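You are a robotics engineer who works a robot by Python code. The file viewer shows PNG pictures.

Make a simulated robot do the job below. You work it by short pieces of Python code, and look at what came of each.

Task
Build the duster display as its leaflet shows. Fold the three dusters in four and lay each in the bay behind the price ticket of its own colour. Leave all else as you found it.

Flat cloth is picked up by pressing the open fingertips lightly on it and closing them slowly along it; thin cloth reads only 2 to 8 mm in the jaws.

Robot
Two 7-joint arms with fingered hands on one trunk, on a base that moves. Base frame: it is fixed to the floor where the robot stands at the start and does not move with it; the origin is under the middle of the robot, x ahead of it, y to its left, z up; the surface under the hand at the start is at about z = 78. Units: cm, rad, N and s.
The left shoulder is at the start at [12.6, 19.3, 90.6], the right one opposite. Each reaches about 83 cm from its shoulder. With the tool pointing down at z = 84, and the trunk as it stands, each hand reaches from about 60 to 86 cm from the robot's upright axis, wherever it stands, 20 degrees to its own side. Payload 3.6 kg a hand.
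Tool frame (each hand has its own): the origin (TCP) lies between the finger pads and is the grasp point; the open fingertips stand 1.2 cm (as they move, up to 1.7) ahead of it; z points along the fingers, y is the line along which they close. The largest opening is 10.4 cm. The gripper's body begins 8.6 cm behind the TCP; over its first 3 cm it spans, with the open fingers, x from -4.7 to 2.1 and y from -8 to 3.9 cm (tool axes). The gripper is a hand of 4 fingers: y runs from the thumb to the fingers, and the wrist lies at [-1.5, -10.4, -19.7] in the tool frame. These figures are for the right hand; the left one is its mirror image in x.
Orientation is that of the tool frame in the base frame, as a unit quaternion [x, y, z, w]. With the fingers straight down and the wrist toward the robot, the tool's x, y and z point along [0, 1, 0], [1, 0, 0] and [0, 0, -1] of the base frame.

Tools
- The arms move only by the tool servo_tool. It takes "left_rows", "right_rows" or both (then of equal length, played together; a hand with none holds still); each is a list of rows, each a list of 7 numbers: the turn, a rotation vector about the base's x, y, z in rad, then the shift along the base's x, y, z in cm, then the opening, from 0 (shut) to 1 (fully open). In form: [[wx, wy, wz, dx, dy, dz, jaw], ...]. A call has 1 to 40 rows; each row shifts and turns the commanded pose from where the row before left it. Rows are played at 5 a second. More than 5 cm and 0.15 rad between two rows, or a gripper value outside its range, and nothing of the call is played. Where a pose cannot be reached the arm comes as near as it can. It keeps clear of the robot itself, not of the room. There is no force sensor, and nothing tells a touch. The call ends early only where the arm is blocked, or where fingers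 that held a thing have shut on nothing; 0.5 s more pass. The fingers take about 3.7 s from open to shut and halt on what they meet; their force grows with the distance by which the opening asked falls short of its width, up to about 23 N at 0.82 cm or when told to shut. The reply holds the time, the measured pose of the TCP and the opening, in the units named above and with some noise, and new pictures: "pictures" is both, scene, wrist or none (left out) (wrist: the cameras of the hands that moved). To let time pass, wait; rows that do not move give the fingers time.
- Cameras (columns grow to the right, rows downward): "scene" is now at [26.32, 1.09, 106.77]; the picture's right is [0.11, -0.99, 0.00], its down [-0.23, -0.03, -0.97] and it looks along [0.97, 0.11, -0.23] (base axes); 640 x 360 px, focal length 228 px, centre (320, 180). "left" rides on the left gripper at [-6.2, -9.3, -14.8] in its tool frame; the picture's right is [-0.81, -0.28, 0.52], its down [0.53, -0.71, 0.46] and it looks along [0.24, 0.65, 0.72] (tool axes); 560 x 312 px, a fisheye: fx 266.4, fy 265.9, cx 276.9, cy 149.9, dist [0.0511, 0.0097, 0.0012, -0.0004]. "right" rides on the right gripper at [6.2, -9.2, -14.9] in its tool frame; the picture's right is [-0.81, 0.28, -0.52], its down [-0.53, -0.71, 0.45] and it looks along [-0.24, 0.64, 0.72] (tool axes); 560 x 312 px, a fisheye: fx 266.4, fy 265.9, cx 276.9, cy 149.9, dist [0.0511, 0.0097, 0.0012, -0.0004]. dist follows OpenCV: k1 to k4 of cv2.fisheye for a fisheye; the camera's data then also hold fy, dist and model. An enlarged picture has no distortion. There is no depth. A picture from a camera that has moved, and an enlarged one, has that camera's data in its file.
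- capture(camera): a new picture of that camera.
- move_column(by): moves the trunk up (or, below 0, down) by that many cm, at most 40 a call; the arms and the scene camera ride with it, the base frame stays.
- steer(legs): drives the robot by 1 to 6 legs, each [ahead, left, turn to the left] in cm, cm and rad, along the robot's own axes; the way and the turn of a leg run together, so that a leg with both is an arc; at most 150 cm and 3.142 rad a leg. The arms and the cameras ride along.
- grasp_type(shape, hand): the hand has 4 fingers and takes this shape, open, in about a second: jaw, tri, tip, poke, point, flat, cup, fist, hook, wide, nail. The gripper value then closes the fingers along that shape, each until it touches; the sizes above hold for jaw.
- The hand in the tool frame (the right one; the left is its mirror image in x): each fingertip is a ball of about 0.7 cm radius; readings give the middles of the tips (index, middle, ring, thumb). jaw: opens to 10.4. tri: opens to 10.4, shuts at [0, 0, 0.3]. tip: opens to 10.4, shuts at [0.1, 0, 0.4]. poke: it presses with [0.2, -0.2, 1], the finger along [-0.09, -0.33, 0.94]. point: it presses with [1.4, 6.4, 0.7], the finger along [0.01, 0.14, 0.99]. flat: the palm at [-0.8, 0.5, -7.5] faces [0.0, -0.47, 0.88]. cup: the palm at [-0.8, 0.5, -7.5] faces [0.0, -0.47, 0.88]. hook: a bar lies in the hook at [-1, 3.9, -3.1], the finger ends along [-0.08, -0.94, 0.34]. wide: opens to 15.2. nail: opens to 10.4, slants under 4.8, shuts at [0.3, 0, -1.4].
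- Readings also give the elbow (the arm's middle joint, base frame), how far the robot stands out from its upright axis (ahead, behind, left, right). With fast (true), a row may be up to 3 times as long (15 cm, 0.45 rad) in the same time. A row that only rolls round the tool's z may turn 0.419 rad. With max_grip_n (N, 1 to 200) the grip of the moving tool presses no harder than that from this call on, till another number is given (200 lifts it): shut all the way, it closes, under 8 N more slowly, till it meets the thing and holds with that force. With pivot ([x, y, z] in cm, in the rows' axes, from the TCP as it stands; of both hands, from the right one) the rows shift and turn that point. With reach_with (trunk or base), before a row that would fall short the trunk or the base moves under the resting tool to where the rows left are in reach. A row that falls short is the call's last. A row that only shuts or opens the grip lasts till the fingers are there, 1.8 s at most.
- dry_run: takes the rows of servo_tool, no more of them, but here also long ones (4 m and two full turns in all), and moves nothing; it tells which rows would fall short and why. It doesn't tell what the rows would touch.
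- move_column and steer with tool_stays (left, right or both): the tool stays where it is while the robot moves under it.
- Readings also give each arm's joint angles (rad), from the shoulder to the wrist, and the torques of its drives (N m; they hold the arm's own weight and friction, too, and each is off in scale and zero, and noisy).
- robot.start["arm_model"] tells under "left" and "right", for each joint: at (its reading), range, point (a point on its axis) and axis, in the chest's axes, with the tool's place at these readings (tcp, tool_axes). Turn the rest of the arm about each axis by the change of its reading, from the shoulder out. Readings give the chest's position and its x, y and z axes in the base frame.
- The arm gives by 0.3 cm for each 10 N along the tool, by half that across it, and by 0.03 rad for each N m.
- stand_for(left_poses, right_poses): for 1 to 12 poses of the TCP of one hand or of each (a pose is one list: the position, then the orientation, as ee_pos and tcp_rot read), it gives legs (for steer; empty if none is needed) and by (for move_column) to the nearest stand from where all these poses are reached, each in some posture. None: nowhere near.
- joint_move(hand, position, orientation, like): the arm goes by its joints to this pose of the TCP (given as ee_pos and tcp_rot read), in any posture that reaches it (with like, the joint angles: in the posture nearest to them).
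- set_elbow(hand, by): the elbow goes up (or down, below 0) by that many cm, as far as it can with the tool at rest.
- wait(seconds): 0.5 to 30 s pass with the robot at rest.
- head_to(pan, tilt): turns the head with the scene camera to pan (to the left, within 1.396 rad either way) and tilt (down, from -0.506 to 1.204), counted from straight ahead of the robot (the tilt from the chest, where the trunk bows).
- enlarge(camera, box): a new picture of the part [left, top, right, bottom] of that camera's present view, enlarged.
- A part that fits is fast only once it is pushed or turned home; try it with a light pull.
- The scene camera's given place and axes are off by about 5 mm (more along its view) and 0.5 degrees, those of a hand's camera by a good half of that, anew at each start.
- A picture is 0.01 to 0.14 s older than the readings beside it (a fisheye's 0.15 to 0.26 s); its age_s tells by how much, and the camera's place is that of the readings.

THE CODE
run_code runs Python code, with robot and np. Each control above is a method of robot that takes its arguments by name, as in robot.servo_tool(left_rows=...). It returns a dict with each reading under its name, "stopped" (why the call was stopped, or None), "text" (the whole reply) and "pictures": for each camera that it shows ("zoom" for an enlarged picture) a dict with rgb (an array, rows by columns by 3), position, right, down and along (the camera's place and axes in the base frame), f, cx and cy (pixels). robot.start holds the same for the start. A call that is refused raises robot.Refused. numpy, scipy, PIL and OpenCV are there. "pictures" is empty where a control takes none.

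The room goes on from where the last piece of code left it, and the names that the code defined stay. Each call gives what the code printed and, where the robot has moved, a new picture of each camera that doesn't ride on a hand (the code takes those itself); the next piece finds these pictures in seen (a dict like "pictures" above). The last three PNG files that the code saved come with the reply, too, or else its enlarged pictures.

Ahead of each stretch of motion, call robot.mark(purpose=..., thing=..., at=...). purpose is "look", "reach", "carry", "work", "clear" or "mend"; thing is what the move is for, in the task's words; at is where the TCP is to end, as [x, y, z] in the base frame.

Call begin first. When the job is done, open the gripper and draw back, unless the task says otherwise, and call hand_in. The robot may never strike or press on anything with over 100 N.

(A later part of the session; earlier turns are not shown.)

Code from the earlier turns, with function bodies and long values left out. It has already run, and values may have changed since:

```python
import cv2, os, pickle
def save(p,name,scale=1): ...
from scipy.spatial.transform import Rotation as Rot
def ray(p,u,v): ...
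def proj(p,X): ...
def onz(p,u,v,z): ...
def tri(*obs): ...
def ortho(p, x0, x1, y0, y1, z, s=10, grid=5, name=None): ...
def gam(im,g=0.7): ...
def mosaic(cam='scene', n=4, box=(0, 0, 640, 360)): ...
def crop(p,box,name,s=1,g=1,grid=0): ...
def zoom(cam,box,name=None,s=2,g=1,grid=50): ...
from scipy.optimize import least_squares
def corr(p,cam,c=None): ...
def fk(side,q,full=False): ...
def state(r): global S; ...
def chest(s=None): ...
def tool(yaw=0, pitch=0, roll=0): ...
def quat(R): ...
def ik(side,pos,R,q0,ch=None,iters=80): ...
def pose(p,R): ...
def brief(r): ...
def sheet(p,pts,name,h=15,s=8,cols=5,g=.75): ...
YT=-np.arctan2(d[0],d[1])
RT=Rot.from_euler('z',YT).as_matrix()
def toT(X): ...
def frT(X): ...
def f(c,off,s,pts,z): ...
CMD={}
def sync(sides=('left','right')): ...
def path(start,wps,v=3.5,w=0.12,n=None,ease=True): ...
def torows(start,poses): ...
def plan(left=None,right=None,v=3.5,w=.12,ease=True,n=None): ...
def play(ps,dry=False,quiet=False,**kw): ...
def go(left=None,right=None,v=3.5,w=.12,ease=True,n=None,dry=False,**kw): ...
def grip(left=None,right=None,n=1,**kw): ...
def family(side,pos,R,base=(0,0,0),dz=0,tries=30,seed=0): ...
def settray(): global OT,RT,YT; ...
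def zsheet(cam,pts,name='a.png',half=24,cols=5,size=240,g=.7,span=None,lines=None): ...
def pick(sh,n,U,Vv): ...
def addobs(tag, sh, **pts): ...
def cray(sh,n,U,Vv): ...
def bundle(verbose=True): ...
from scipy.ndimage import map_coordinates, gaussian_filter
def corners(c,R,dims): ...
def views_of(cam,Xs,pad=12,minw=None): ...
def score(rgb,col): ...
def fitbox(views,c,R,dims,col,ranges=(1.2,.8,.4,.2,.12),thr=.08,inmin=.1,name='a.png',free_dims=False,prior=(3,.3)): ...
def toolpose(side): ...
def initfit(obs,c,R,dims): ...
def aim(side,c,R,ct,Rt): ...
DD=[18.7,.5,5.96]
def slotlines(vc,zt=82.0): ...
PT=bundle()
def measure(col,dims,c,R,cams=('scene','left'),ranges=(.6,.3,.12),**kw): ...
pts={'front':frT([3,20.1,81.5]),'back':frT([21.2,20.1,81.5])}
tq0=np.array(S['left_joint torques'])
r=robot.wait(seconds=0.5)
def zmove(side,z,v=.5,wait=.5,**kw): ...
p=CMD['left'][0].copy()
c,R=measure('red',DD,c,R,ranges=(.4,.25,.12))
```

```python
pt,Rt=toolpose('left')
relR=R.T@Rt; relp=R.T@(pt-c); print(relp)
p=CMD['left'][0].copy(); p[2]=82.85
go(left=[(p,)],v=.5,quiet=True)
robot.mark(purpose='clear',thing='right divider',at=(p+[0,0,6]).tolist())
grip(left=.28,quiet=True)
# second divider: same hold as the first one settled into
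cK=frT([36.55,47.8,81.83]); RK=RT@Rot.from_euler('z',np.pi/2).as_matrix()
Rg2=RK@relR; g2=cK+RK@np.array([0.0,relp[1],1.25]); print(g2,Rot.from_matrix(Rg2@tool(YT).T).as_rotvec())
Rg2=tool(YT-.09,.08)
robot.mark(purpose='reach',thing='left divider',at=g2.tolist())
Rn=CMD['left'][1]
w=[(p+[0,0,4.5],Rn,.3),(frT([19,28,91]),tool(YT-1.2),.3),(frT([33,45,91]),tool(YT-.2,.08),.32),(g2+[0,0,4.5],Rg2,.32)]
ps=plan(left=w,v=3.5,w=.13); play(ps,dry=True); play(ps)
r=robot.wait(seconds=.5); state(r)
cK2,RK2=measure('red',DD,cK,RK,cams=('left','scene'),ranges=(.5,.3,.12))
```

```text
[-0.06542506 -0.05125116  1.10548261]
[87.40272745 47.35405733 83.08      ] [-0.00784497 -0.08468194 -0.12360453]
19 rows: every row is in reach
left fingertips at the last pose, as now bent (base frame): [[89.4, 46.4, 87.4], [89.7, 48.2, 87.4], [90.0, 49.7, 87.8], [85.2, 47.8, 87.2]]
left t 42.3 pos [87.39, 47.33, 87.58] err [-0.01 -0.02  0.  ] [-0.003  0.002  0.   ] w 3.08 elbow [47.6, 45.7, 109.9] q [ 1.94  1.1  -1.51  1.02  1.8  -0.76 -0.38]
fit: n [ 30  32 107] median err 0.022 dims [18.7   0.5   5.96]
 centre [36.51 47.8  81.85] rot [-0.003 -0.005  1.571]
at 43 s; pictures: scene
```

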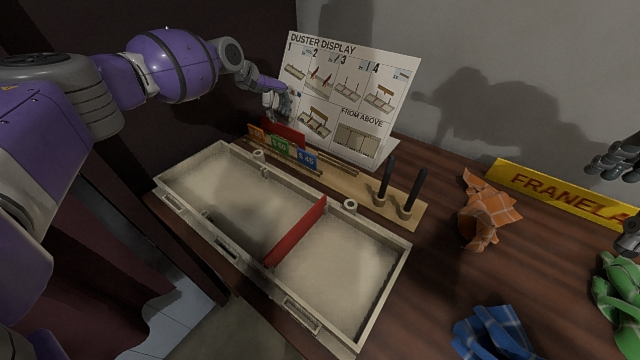

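```python
go(left=[(g2,Rg2,.22)],v=1.8,quiet=True)
grip(left=0)
RelR2=RK.T@Rg2
ct=frT([12.14,39.63,82.7+2.98]); tL=ct+RT@(RK.T@(g2-cK)); RL=RT@RelR2
robot.mark(purpose='carry',thing='left divider',at=(tL+[0,0,-3.7]).tolist())
w=[(g2+[-.1,0,3],Rg2),(g2+[-1.5,0,8],Rg2),(frT([28,45.5,92]),tool(YT-.5,.08)),(frT([15,40.4,90.5]),tool(YT-1.5,.08)),(tL,RL)]
ps=plan(left=w,v=3,w=.13); play(ps,dry=True); play(ps)
r=robot.wait(seconds=1); state(r); print(S['left_fingertips'])
c,R=measure('red',DD,ct,RT,ranges=(1.5,1,.6,.3,.12)); print(toT(corners(c,R,DD))[[0,2,4,6]])
pts={'front':frT([3,39.63,81.5]),'back':frT([21.2,39.63,81.5])}
zsheet('left',pts,'b.png',size=500,span=5,lines=slotlines(39.63));
```

```text
left t 45.8 pos [87.41, 47.38, 83.15] err [0.01 0.03 0.07] [-0.001  0.001 -0.004] w 0.0 elbow [48.2, 45.1, 107.9] q [ 1.83  1.06 -1.48  0.96  1.85 -0.68 -0.45]
19 rows: every row is in reach
left fingertips at the last pose, as now bent (base frame): [[61.5, 40.7, 86.5], [63.3, 40.4, 86.7], [65.0, 40.3, 86.9], [62.3, 42.1, 86.6]]
left t 50.0 pos [62.35, 41.19, 86.92] err [ 0.02 -0.05 -0.01] [-0.002 -0.001 -0.003] w 0.0 elbow [37.5, 49.9, 110.6] q [ 1.71  1.44 -1.33  1.45  2.26 -1.56 -1.82]
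[[-0.5, 0.83, 0.46], [1.06, 0.58, 0.33], [2.7, 0.37, 0.02], [-0.08, -0.8, 0.31]]
fit: n [130  29  36] median err 0.017 dims [18.7   0.5   5.96]
 centre [12.17 39.44 85.51] rot [-0.02  -0.012  0.098]
[[ 2.93 38.21 82.44]
 [ 2.88 38.71 82.43]
 [21.53 40.05 82.64]
 [21.49 40.54 82.63]]
at 51 s; pictures: scene, b.png
```

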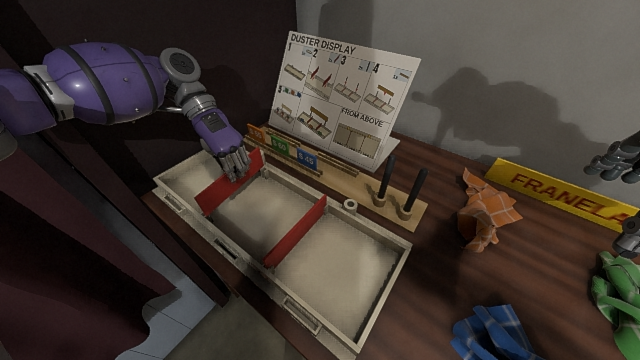

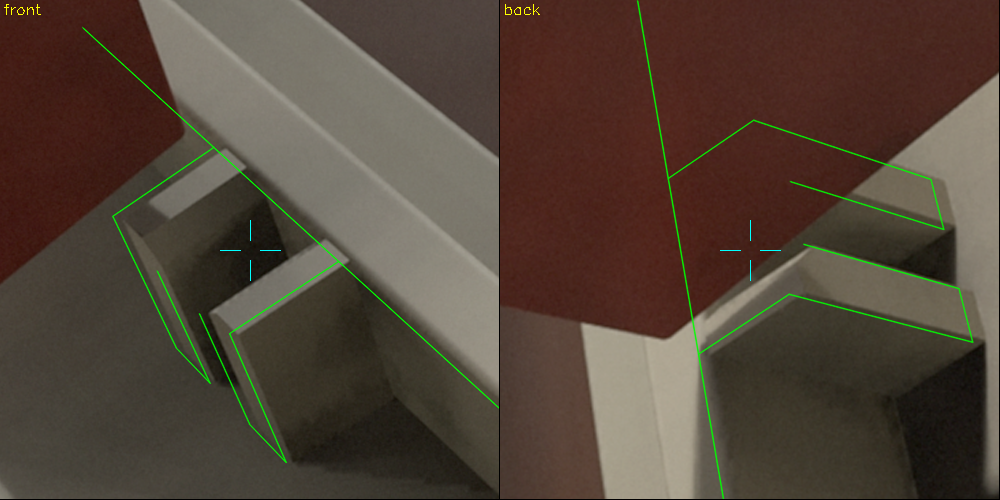

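```python
p,Rn=aim('left',c,R,frT([12.08,39.65,82.35+2.98]),RT)
r=go(left=[(p,Rn)],v=1,w=.05)
r=robot.wait(seconds=.8); state(r); print(S['left_fingertips'])
c,R=measure('red',DD,frT([12.1,39.65,85.33]),RT,ranges=(.8,.4,.2,.12)); print(toT(corners(c,R,DD))[[0,2,4,6]])
zsheet('left',pts,'b.png',size=500,span=5,lines=slotlines(39.63));
```

```text
left t 51.9 pos [62.31, 41.4, 86.72] err [ 0.02 -0.03 -0.03] [-0.005  0.002 -0.001] w 0.0 elbow [38.7, 49.5, 110.2] q [ 1.72  1.4  -1.32  1.42  2.21 -1.64 -1.86]
[[-0.5, 0.83, 0.46], [1.14, 0.62, 0.49], [2.7, 0.37, 0.02], [-0.08, -0.8, 0.31]]
fit: n [131  28  33] median err 0.017 dims [18.7   0.5   5.96]
 centre [12.07 39.67 85.3 ] rot [-0.001  0.004  0.004]
[[ 2.71 39.38 82.36]
 [ 2.71 39.88 82.36]
 [21.41 39.45 82.28]
 [21.41 39.95 82.28]]
at 53 s; pictures: scene, b.png
```

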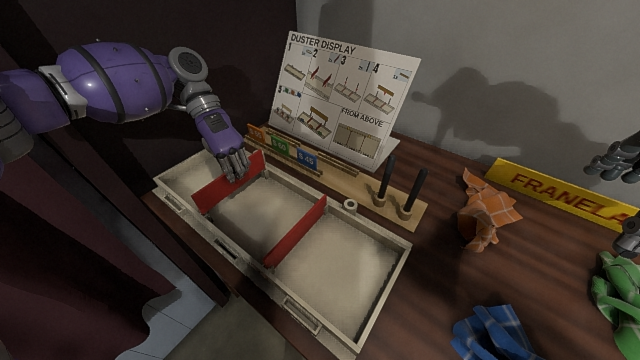

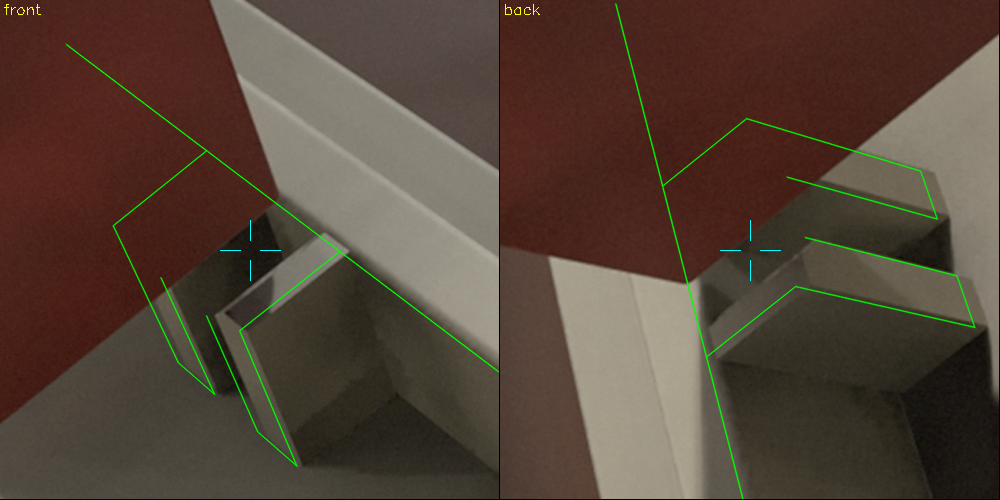

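```python
tq0=np.array(S['left_joint torques']); z0=CMD['left'][0][2]
robot.mark(purpose='work',thing='left divider',at=(CMD['left'][0]+[0,0,-3.3]).tolist())
zmove('left',z0-1.1,v=.4,wait=0)
if S['left_ee_pos'][2]-(z0-1.1)<.2:
    zmove('left',z0-3.3-.6,v=.6,wait=.5)
    c,R=measure('red',DD,frT([12.1,39.65,82.0]),RT,ranges=(.8,.4,.2,.12)); print(toT(corners(c,R,DD))[[0,2,4,6]])
zsheet('left',pts,'b.png',size=500,span=6);
```

```text
cmd z 85.65  meas 85.70  err [ 0.02 -0.01  0.05] tq [-0.2 -1.   0.2  0.1  0.   0.1 -0. ] w 0.0
cmd z 82.85  meas 83.29  err [ 0.02 -0.01  0.44] tq [-2.3 -0.9 -1.8  0.3 -0.7  0.4 -0.1] w 0.0
fit: n [109  16  22] median err 0.011 dims [18.7   0.5   5.96]
 centre [12.1  39.68 81.95] rot [ 0.012 -0.002 -0.005]
[[ 2.76 39.51 78.95]
 [ 2.76 40.01 78.95]
 [21.46 39.42 78.98]
 [21.46 39.92 78.98]]
at 56 s; pictures: scene, b.png
```

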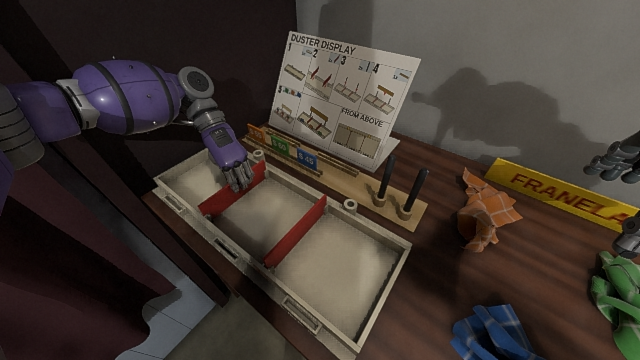

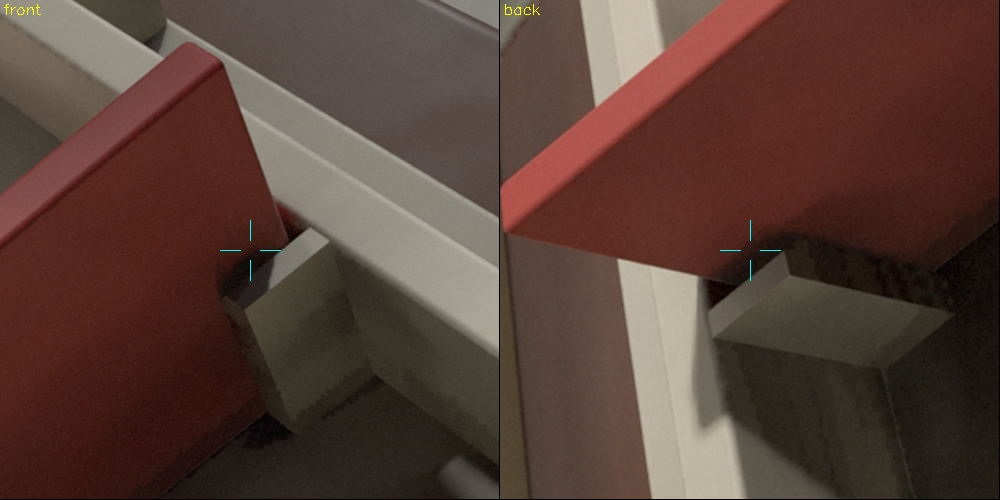

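```python
p=CMD['left'][0].copy(); Rn=CMD['left'][1]
robot.mark(purpose='clear',thing='left divider',at=(p+[0,0,6]).tolist())
go(left=[(p+[0,0,.45],Rn,0)],n=1,quiet=True)
grip(left=.28,quiet=True)
Rq=tool(YT-.1,.05)
g1=np.array([PT['P1'][0],PT['P1'][1],91.3])-Rq@[.25,-.1,0]
robot.mark(purpose='reach',thing='first post',at=g1.tolist())
w=[(p+[0,0,5],Rn,.3),(frT([17,30,96]),tool(YT-1.1),.38),(frT([28,14,99.5]),tool(YT-.25,.05),.42),(g1+[0,0,5.5],Rq,.42)]
ps=plan(left=w,v=3.5,w=.13); play(ps,dry=True); play(ps)
r=robot.wait(seconds=.5); state(r)
sh=zsheet('left',{n:PT[n] for n in['P1','P2','D','E','B','Cb','F']},cols=4,size=300,span=3)
save(robot.capture(camera='left')['pictures']['left'],'b.png',2)
```

```text
19 rows: every row is in reach
left fingertips at the last pose, as now bent (base frame): [[81.3, 9.7, 96.6], [81.5, 11.4, 96.6], [81.9, 13.0, 96.9], [77.0, 11.3, 96.4]]
left t 62.2 pos [79.24, 10.75, 96.84] err [0.04 0.02 0.04] [-0.003 -0.005 -0.004] w 4.31 elbow [54.9, 39.6, 110.9] q [ 2.02  0.8  -1.34  1.99  0.99 -1.36  1.01]
F out of view
at 63 s; pictures: scene, a.png, b.png
```

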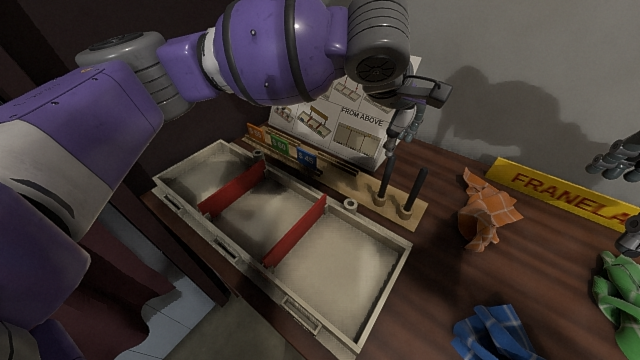

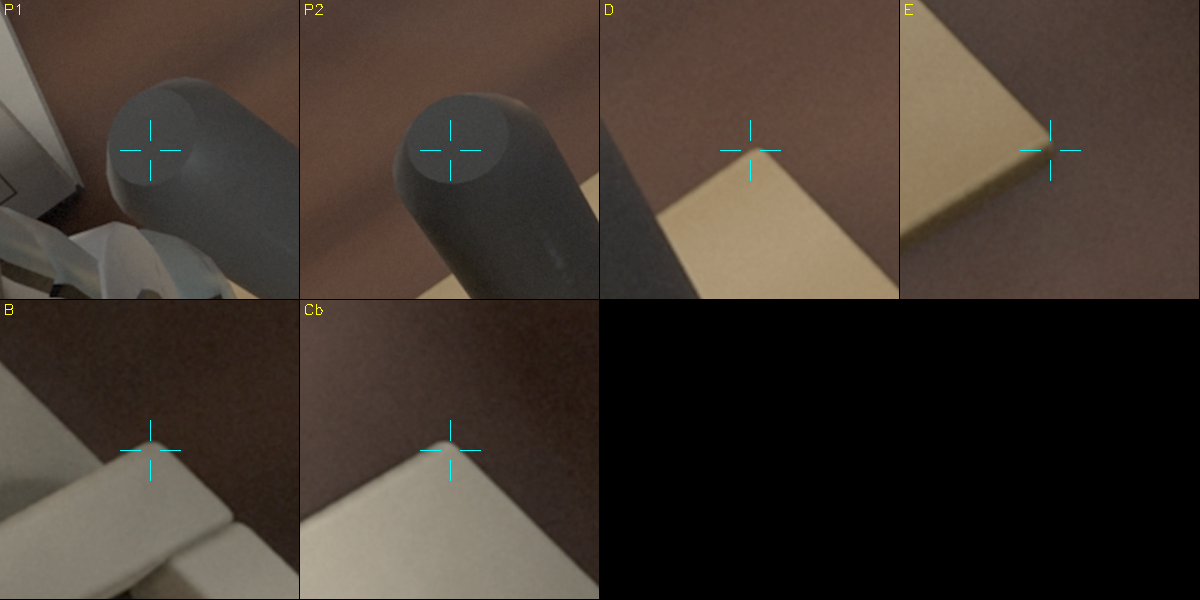

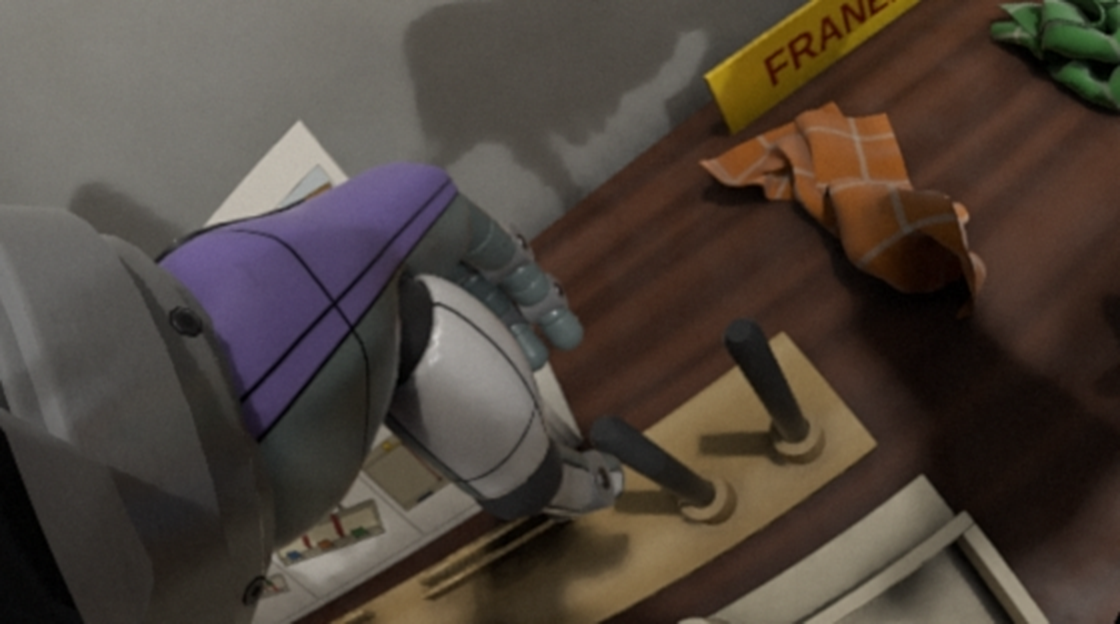

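```python
addobs('L3',sh,P1=(153,135),P2=(457,139),D=(760,146),E=(1054,142),B=(153,439),Cb=(444,439))
PT=bundle(False); settray()
g1=np.array([PT['P1'][0],PT['P1'][1],91.3])-Rq@[.25,-.1,0]
go(left=[(g1,Rq,.33)],v=2,quiet=True)
grip(left=0); print(S['left_fingertips'])
sL=PT['FL'].copy(); print(toT(sL),toT(PT['F']))
t1=g1+(sL-PT['P1'])*[1,1,0]+[0,0,83.0+1.0-78.85]
robot.mark(purpose='carry',thing='first post',at=(t1+[0,0,-5]).tolist())
w=[(g1+[0,0,3.5],Rq),(g1+[-1,1.5,7.2],Rq),(frT([25.3,24,99.3]),Rq),(t1+[0,-3,2.2],Rq),(t1,Rq)]
ps=plan(left=w,v=3,w=.13); play(ps,dry=True); play(ps)
r=robot.wait(seconds=.8); state(r); print(S['left_fingertips'])
tip=sL+[0,0,1]
zsheet('left',{'tip':tip+[0,0,3]},'a.png',size=700,span=12)
zsheet('scene',{'tip':tip+[0,0,4]},'b.png',size=700,span=16);
```

```text
left t 65.7 pos [79.3, 10.65, 91.34] err [ 0.01 -0.06  0.04] [-0.003 -0.008 -0.006] w 0.22 elbow [54.5, 39.7, 108.1] q [ 1.91  0.8  -1.38  1.99  0.86 -1.28  1.04]
[[-0.12, 0.38, 0.41], [1.11, 0.38, 0.09], [2.76, 0.19, -0.09], [0.02, -0.4, 0.04]]
[23.96 44.88 83.  ] [23.97 14.91 83.  ]
18 rows: every row is in reach
left fingertips at the last pose, as now bent (base frame): [[74.9, 44.6, 96.1], [75.6, 46.2, 96.2], [75.4, 47.8, 96.5], [74.0, 45.4, 96.2]]
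left t 70.4 pos [74.67, 45.25, 96.48] err [0.04 0.03 0.03] [-0.002 -0.007 -0.005] w 0.0 elbow [34.9, 50.4, 112.7] q [ 1.84  1.54 -1.2   1.69  1.61 -0.97 -0.04]
[[-0.77, -0.2, 0.27], [1.24, 0.69, 0.39], [2.83, 0.4, -0.06], [0.3, -0.07, -0.18]]
at 71 s; pictures: scene, a.png, b.png
```

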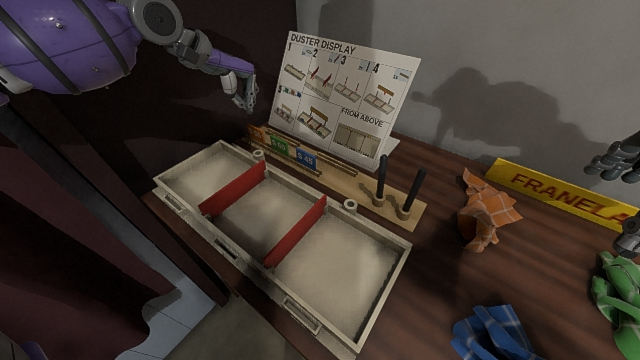

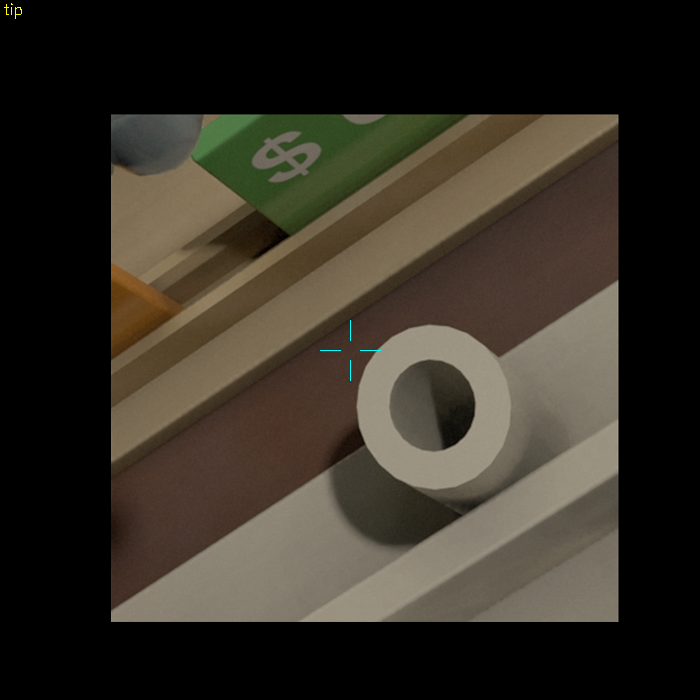

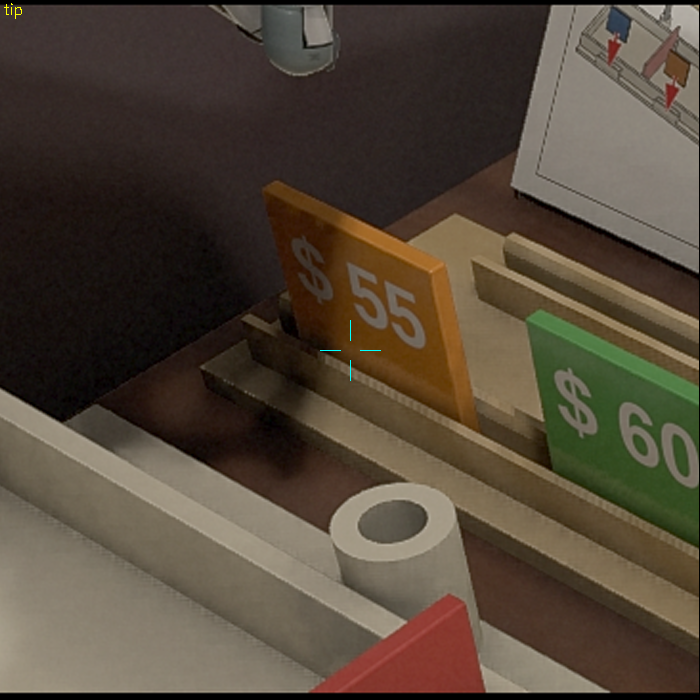

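```python
z=zoom('scene',[345,140,452,230],'a.png',s=2,g=.7); cz=corr(z,'scene')
zr=zoom('right',[60,40,170,170],'b.png',s=2,g=.7); czr=corr(zr,'right')
print(proj(cz,PT['P1']),proj(cz,PT['P2']),proj(czr,PT['P1']),proj(czr,PT['P2']))
zl=zoom('left',[210,130,330,250],'c.png',s=1.5,g=.6)
```

```text
[296.96799135  65.33186418] [425.03751439 117.97494578] [154.37100717 112.56163582] [351.48222794 249.81688575]
at 71 s; pictures: a.png, b.png, c.png
```

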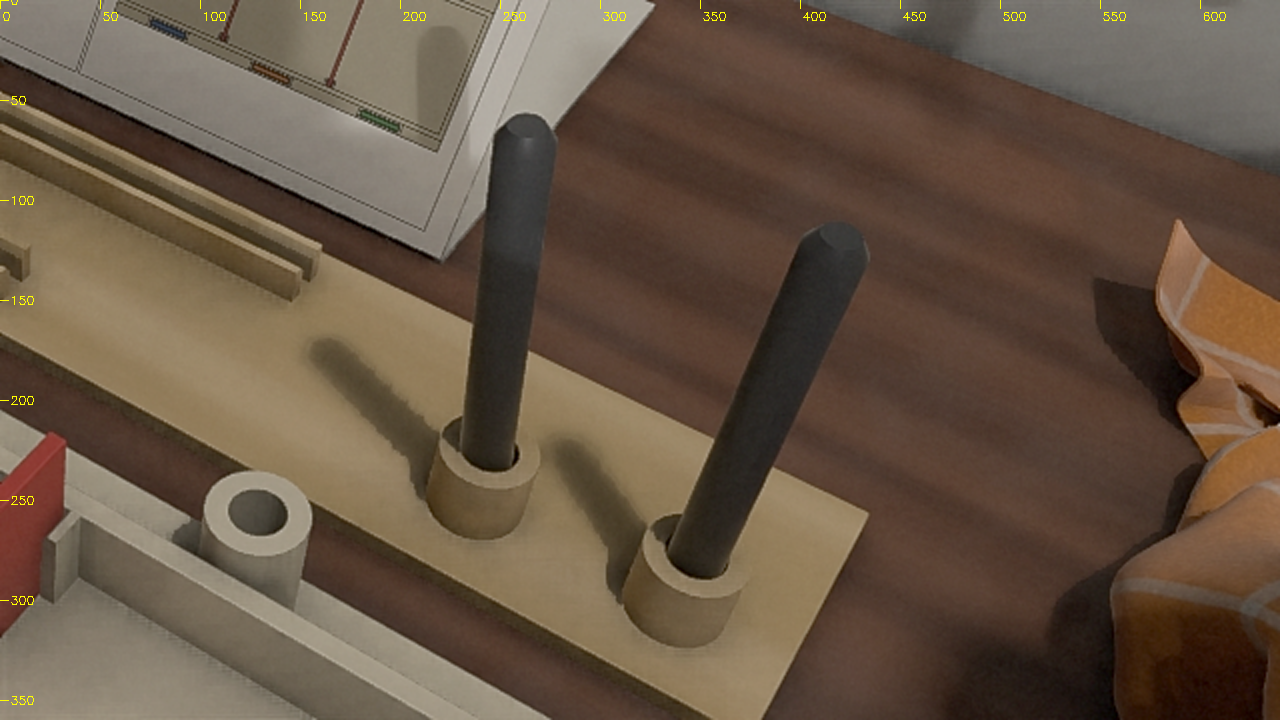

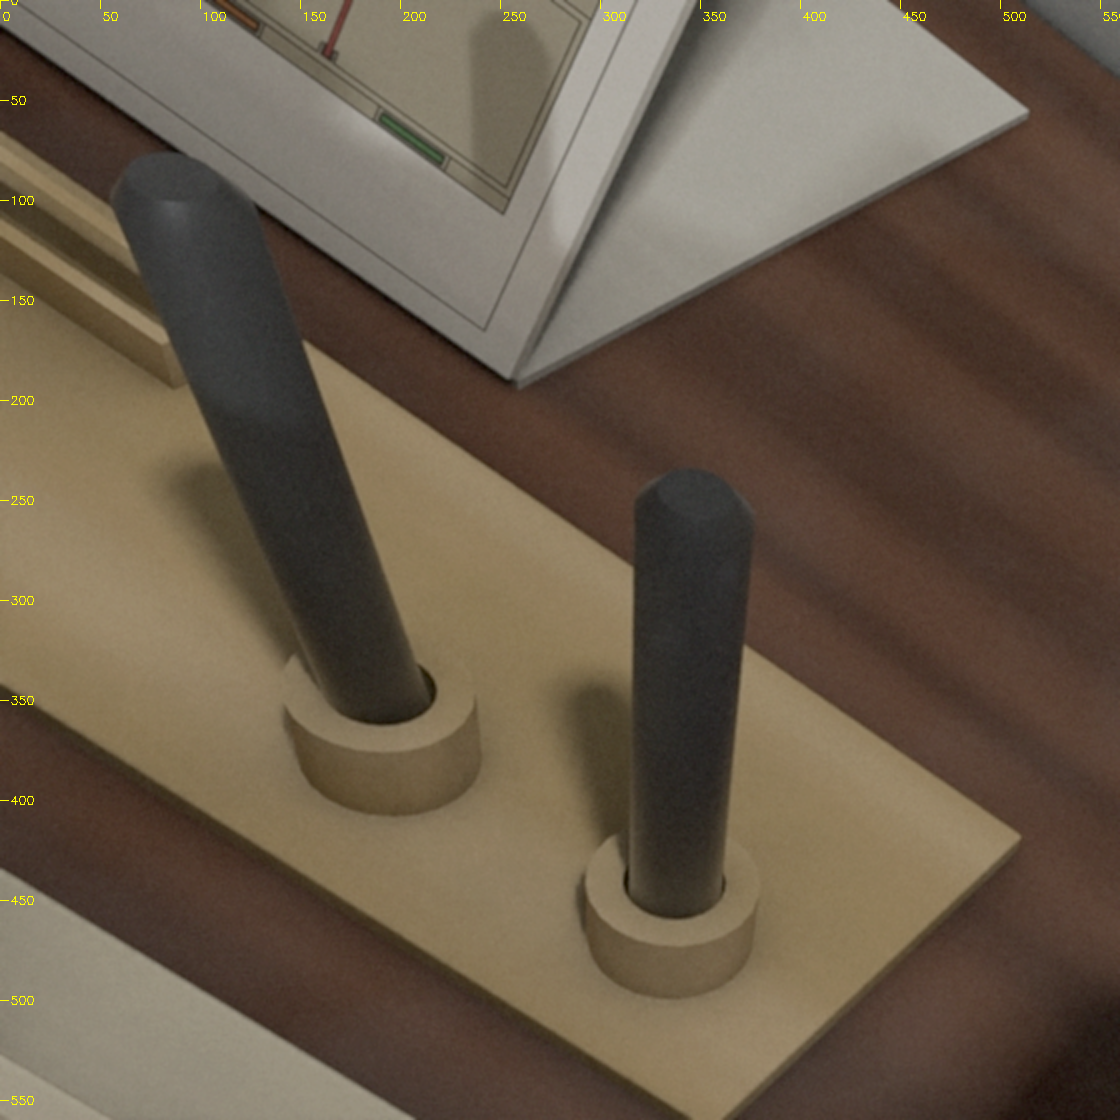

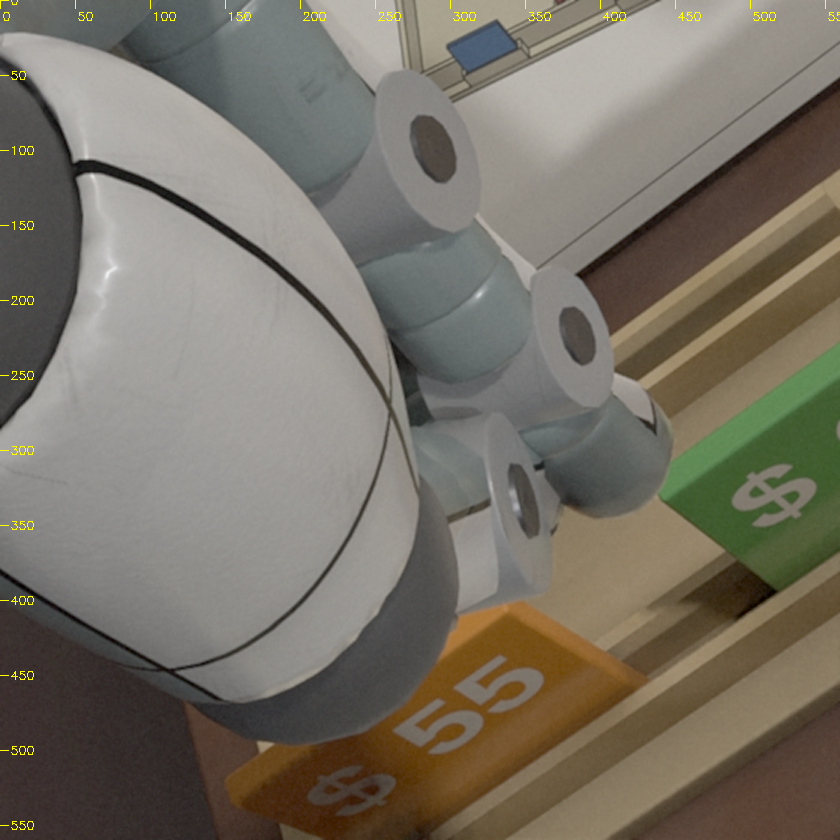

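```python
print(toT(tri((cz,263.5,62.5),(czr,86.5,88))[0]),toT(tri((cz,420.5,119.5),(czr,346,248))[0]),toT(tri((cz,434,257),(czr,510.5,418.5))[0]),toT(PT['D']))
print(toT(onz(cz,434,257,PT['D'][2])),toT(onz(cz,129,256,83.0)))
sh=zsheet('right',{n:PT[n] for n in['B','Cb','F','LBR','HTL','HBL','RB4','A']},cols=4,size=300,span=3)
```

```text
[30.95 12.41 93.63] [31.57  4.59 93.61] [38.62  1.1  78.43] [38.59  0.91 78.72]
[38.34  1.12 78.72] [23.99 14.88 83.  ]
A out of view
at 71 s; pictures: a.png
```

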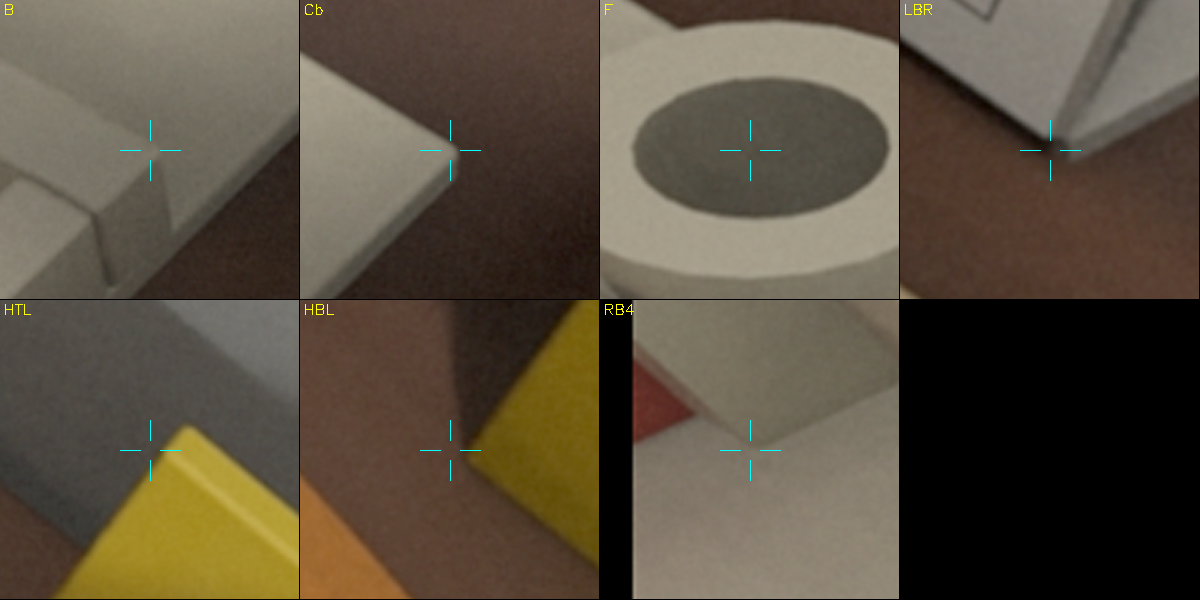

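```python
addobs('R1',sh,B=(160,151),Cb=(460,152),F=(761,148),HTL=(168,452),HBL=(469,461),RB4=(756,449))
PT=bundle(); settray()
cz=corr(z,'scene'); czr=corr(zr,'right')
p1,e1=tri((cz,263.5,62.5),(czr,86.5,88)); p2,e2=tri((cz,420.5,119.5),(czr,346,248)); print(toT(p1),e1,toT(p2),e2)
robot.mark(purpose='reach',thing='post',at=[p2[0],p2[1],91.3])
r=robot.grasp_type(shape='tri',hand='right'); state(r); print(S['right_fingertips'],S['right_gripper_width'])
Rr=tool(.25,.05)
g2=np.array([p2[0],p2[1],91.3])
w=[(g2+[-2,-3,8.5],Rr,.5),(g2+[0,0,4],Rr,.4),(g2,Rr,.3)]
ps=plan(right=w,v=3,w=.13); play(ps,dry=True); play(ps)
r=robot.wait(seconds=.5); state(r); print(S['right_fingertips'])
zsheet('right',{'g':g2},'a.png',size=700,span=7)
zsheet('scene',{'g':g2},'b.png',size=700,span=10);
```

```text
cost 66.4 413 [('M1', 'K', array([-0.23,  0.03])), ('M1', 'LTR', array([0.12, 0.04])), ('M2', 'H', array([-0.12, -0.01])), ('M2', 'LBR', array([ 0.21, -0.01])), ('L0a', 'P1', array([-0.17,  0.04])), ('L0c', 'T1FR', array([-0.01, -0.13])), ('R0a', 'G2', array([-0.06,  0.14])), ('R0b', 'T3BL', array([0.16, 0.02])), ('M5', 'H', array([ 0.12, -0.04])), ('L1', 'K', array([ 0.08, -0.07])), ('L1', 'H', array([ 0.13, -0.11])), ('R1', 'HBL', array([-0.08, -0.1 ]))]
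scene [-0.2302  0.0685  1.2231 -0.0026 -0.0009 -0.0055] [0.036 0.116 0.071 0.001 0.001 0.   ]
left [-0.3646  0.0232 -0.0779  0.0015 -0.0041  0.002 ] [0.086 0.068 0.086 0.001 0.002 0.001]
right [ 0.1572  0.008  -0.2864 -0.0014  0.0001  0.0056] [0.109 0.111 0.109 0.002 0.002 0.002]
[30.9  12.39 93.71] [0.03, 0.03] [31.49  4.58 93.72] [0.04, 0.04]
[[0.82, 5.78, 0.34], [-0.85, 5.89, 0.37], [-2.51, -0.65, -5.21], [0.06, -5.99, 0.22]] 10.22
12 rows: every row is in reach
right fingertips at the last pose, as now bent (base frame): [[84.0, 6.9, 91.3], [84.5, 5.3, 91.2], [78.3, 2.0, 96.5], [72.8, 3.2, 90.8]]
right t 75.0 pos [78.62, 4.71, 91.33] err [-0.02  0.02  0.03] [0.002 0.002 0.001] w 3.0 elbow [61.2, -27.8, 111.0] q [ 2.06  0.37 -1.58  1.8  -2.28  1.32 -1.87]
[[0.85, 2.3, 0.4], [-0.88, 2.19, 0.28], [-2.57, -0.65, -5.43], [-0.03, -2.45, 0.29]]
at 75 s; pictures: scene, a.png, b.png
```

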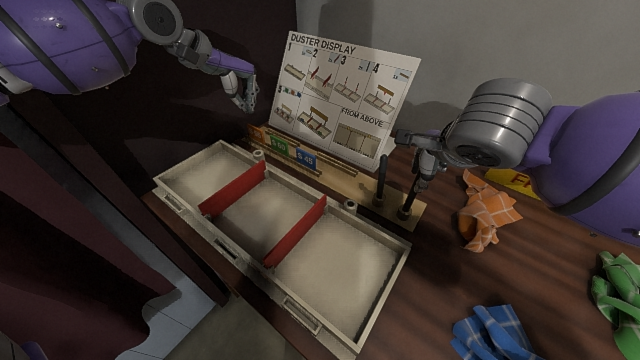

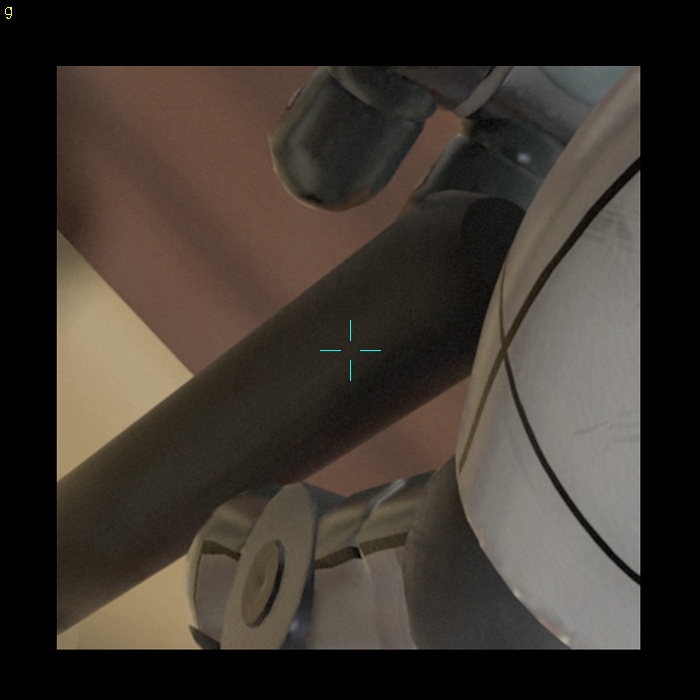

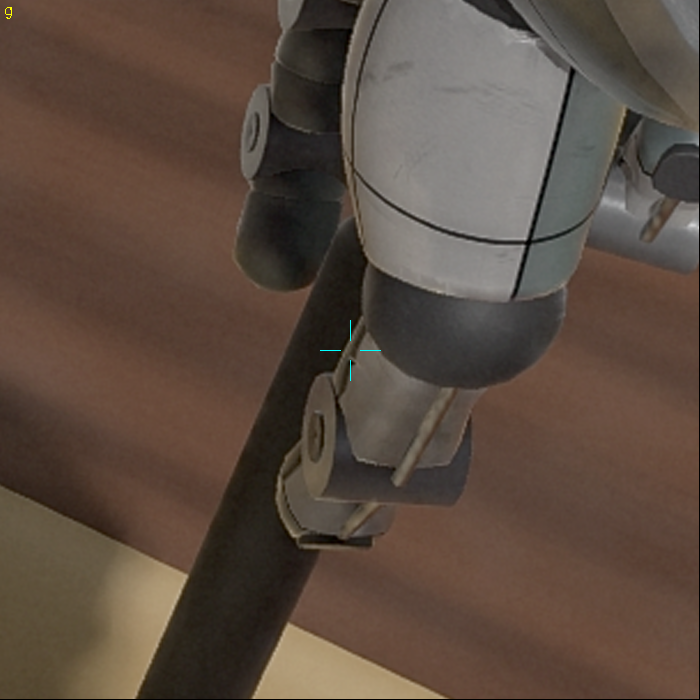

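```python
r=grip(right=0,max_grip_n=6); print(S['right_fingertips'])
r=robot.wait(seconds=.6); state(r); print(S['right_gripper_width'],S['right_fingertips'])
zsheet('right',{'g':g2},'a.png',size=700,span=6,g=.55);
```

```text
right t 77.4 pos [78.63, 4.7, 91.35] err [-0.01  0.01  0.05] [0.002 0.002 0.001] w 1.12 elbow [61.2, -27.8, 111.0] q [ 2.06  0.37 -1.57  1.8  -2.28  1.32 -1.87]
[[0.89, 1.19, 0.45], [-0.81, 1.07, 0.4], [-2.48, -0.67, -5.98], [-0.06, -1.29, 0.21]]
1.18 [[0.89, 1.19, 0.45], [-0.9, 1.11, 0.42], [-2.49, -0.48, -6.41], [0.06, -1.29, 0.22]]
at 78 s; pictures: scene, a.png
```

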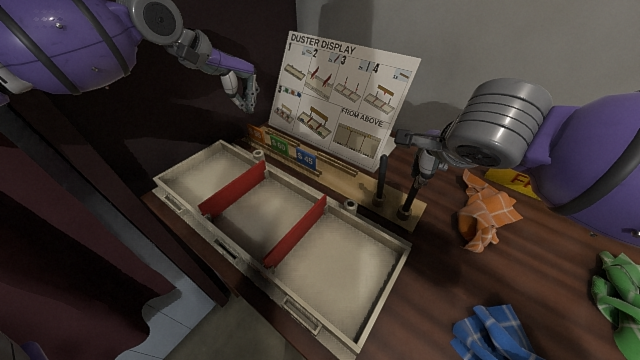

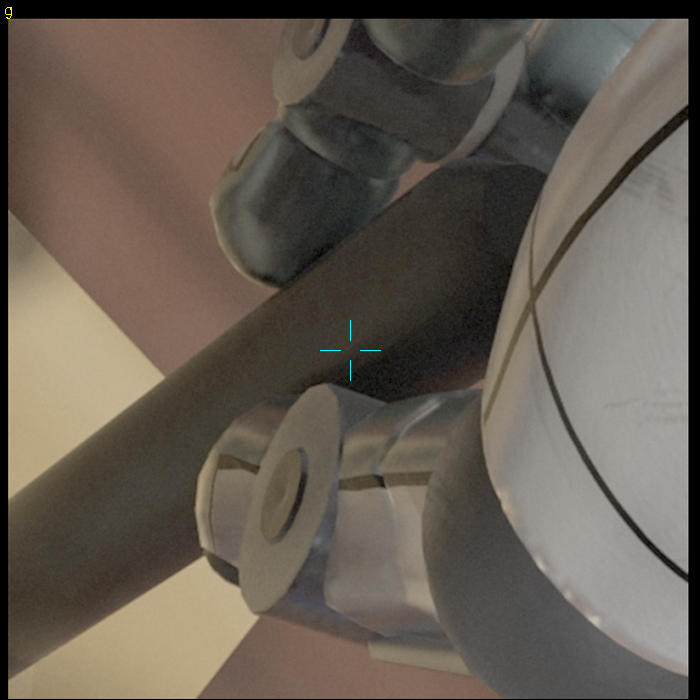

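```python
sR=PT['F'].copy()
t2=np.array([sR[0],sR[1],91.3+5.3])
robot.mark(purpose='carry',thing='post',at=(t2+[0,0,-5.2]).tolist())
w=[(g2+[0,0,3.3],Rr),(g2+[-2.5,1,6],Rr),(t2+[0,-3,.7],Rr),(t2,Rr)]
ps=plan(right=w,v=2,w=.13); play(ps)
r=robot.wait(seconds=.6); state(r); print(S['right_gripper_width'],S['right_fingertips'])
def fitcyl(cams,b,d,L=15,rad=.8,t0=1.3,t1=8.5,ranges=(1.2,.6,.3,.15),name='a.png'):
    """b: bottom centre, d: unit axis (up); fits the two side edges in each view"""
    views=[]
    for cam in cams: views+=views_of(cam,np.array([b-[0,0,2],b+d*(t1+1)]),pad=22 if cam=='scene' else 30)
    Ss=[-np.log(gaussian_filter(v['rgb'].astype(float),(1,1,0))[...,0]+8) for v in views]; x=np.zeros(4); b0=b.copy(); d0=d/d[2]
    def un(x):
        d=d0+[x[2],x[3],0]; return b0+[x[0],x[1],0],d/np.linalg.norm(d)
    def edge(v,b,d,t,sd):
        X=b+np.outer(t,d); n=np.cross(d,X-v['position']); n/=np.linalg.norm(n,axis=1)[:,None]; return X+n*rad*np.reshape(sd,(-1,1))
    for rg in ranges:
        b,d=un(x); M=[]
        for vi,(v,Sc) in enumerate(zip(views,Ss)):
            H,W=Sc.shape
            for sd in(-1,1):
                for t in np.arange(t0,t1,.25):
                    X=edge(v,b,d,[t,t+.1],sd); p=proj(v,X); dd=p[1]-p[0]; nr=np.array([dd[1],-dd[0]]); nr/=np.linalg.norm(nr)
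                    if nr@(p[0]-proj(v,b+d*t))<0: nr=-nr
                    dep=(X[0]-v['position'])@v['along']; k=max(3,int(rg*v['f']/dep)); ks=np.arange(-k-3,k+3.1,.5); q=p[0]+ks[:,None]*nr
                    if q.min()<1 or q[:,0].max()>W-1 or q[:,1].max()>H-1: continue
                    s=map_coordinates(Sc,[q[:,1]-.5,q[:,0]-.5],order=1); g=s[:-12]-s[12:]; i=np.argmax(g)
                    if g[i]<.25 or i in(0,len(g)-1): continue
                    seg=np.exp(-s[i:i+13]); wg=np.maximum(seg[1:]-seg[:-1],0); off=(wg*(ks[i:i+12]+.25)).sum()/wg.sum()
                    M.append((vi,t,sd,p[0]+off*nr,nr,dep/v['f']))
        A=[np.array([m[i] for m in M]) for i in range(6)]
        def res(x):
            b,d=un(x); e=np.zeros(len(M))
            for vi,v in enumerate(views):
                m=A[0]==vi
                if m.any(): e[m]=((proj(v,edge(v,b,d,A[1][m],A[2][m]))-A[3][m])*A[4][m]).sum(1)*A[5][m]
            return np.r_[e/max(.03,rg/6),x[:2]/2,x[2:]/.2]
        s=least_squares(res,x,loss='cauchy'); x=s.x
    b,d=un(x); e=s.fun[:len(M)]*max(.03,rg/6); ims=[]
    e1=np.cross(d,[1,0,0]); e1/=np.linalg.norm(e1); e2=np.cross(d,e1); th=np.linspace(0,2*np.pi,40)[:,None]
    for vi,v in enumerate(views):
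        im=gam(v['rgb'],.6).copy()
        for X in[edge(v,b,d,[.6,L],-1),edge(v,b,d,[.6,L],1),b+.5*(np.cos(th)*e1+np.sin(th)*e2)]+[s_+.85*np.c_[np.cos(th),np.sin(th),0*th] for s_ in(PT['F'],PT['FL'])]:
            cv2.polylines(im,[np.round((proj(v,X)-.5)*16).astype(np.int32)],False,(0,255,255),1,cv2.LINE_AA,4)
        for m,ee in zip(M,e):
            if m[0]==vi: cv2.circle(im,tuple(m[3].astype(int).tolist()),2,(0,255,0) if abs(ee)<.06 else (255,0,255),-1)
        ims.append(cv2.resize(im,None,fx=560/im.shape[0],fy=560/im.shape[0]) if im.shape[0]!=560 else im)
    save(np.hstack(ims),name); print('fit n',np.bincount(A[0]),'med',np.median(np.abs(e)).round(3),'bottom',toT(b),'axis',(RT.T@d).round(3))
    return b,d
b,d=fitcyl(('scene','right'),np.array([sR[0],sR[1],84.05]),np.array([0,0,1.]))
```

```text
right t 80.7 pos [72.01, 15.65, 96.63] err [-0.05  0.04  0.03] [ 0.003 -0.004  0.001] w 0.98 elbow [62.3, -17.6, 114.9] q [ 2.18  0.04 -1.54  1.74 -2.19  1.51 -1.67]
0.98 [[0.89, 1.19, 0.45], [-0.9, 1.11, 0.42], [-2.55, -0.4, -6.59], [0.0, -1.19, 0.31]]
fit n [58 32] med 0.027 bottom [24.17 14.96 84.05] axis [-0.018 -0.01   1.   ]
at 81 s; pictures: scene, a.png
```

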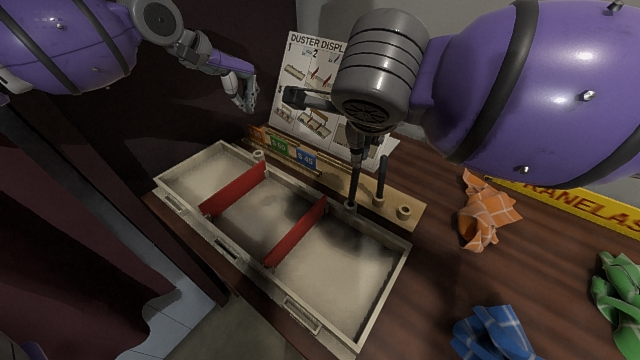

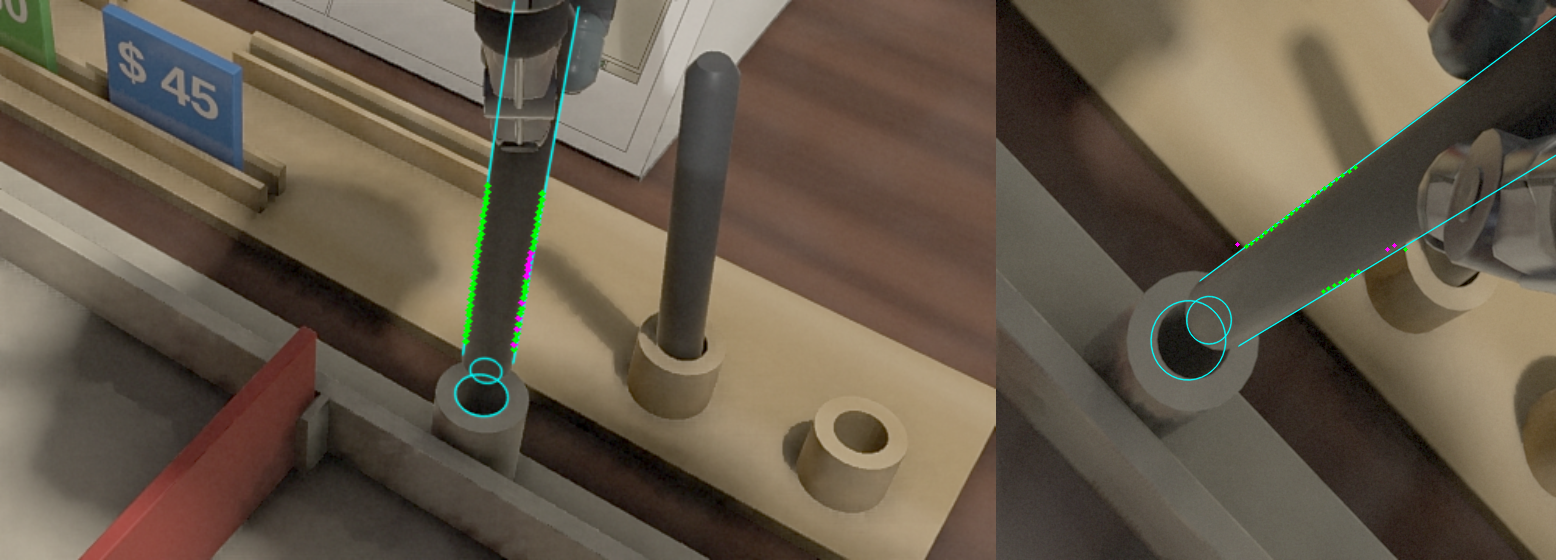

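```python
def rotto(d):
    a=np.cross(d,[0,0,1.]); return Rot.from_rotvec(a).as_matrix()
def aimcyl(side,b,d,bt):
    dR=rotto(d); p,Rc,_=CMD[side]; return bt+dR@(p-b),dR@Rc
p,Rn=aimcyl('right',b,d,np.array([sR[0],sR[1]-.03,83.3]))
tq0=np.array(S['right_joint torques'])
go(right=[(p,Rn),(p+[0,0,-1.8],Rn)],v=.5,w=.03)
b,d=fitcyl(('scene','right'),np.array([sR[0],sR[1],81.5]),np.array([0,0,1.]),t0=2.5,t1=9,ranges=(.5,.3,.15))
print(S['right_fingertips'])
```

```text
right t 83.0 pos [72.11, 15.61, 94.04] err [ 0.   -0.04 -0.01] [ 0.003 -0.006  0.001] w 0.98 elbow [62.3, -17.5, 113.6] q [ 2.14  0.04 -1.58  1.73 -2.22  1.48 -1.66]
fit n [48 27] med 0.023 bottom [24.04 14.84 81.5 ] axis [0.006 0.002 1.   ]
[[0.89, 1.19, 0.45], [-0.9, 1.11, 0.42], [-2.55, -0.4, -6.59], [0.0, -1.19, 0.31]]
at 83 s; pictures: scene, a.png
```

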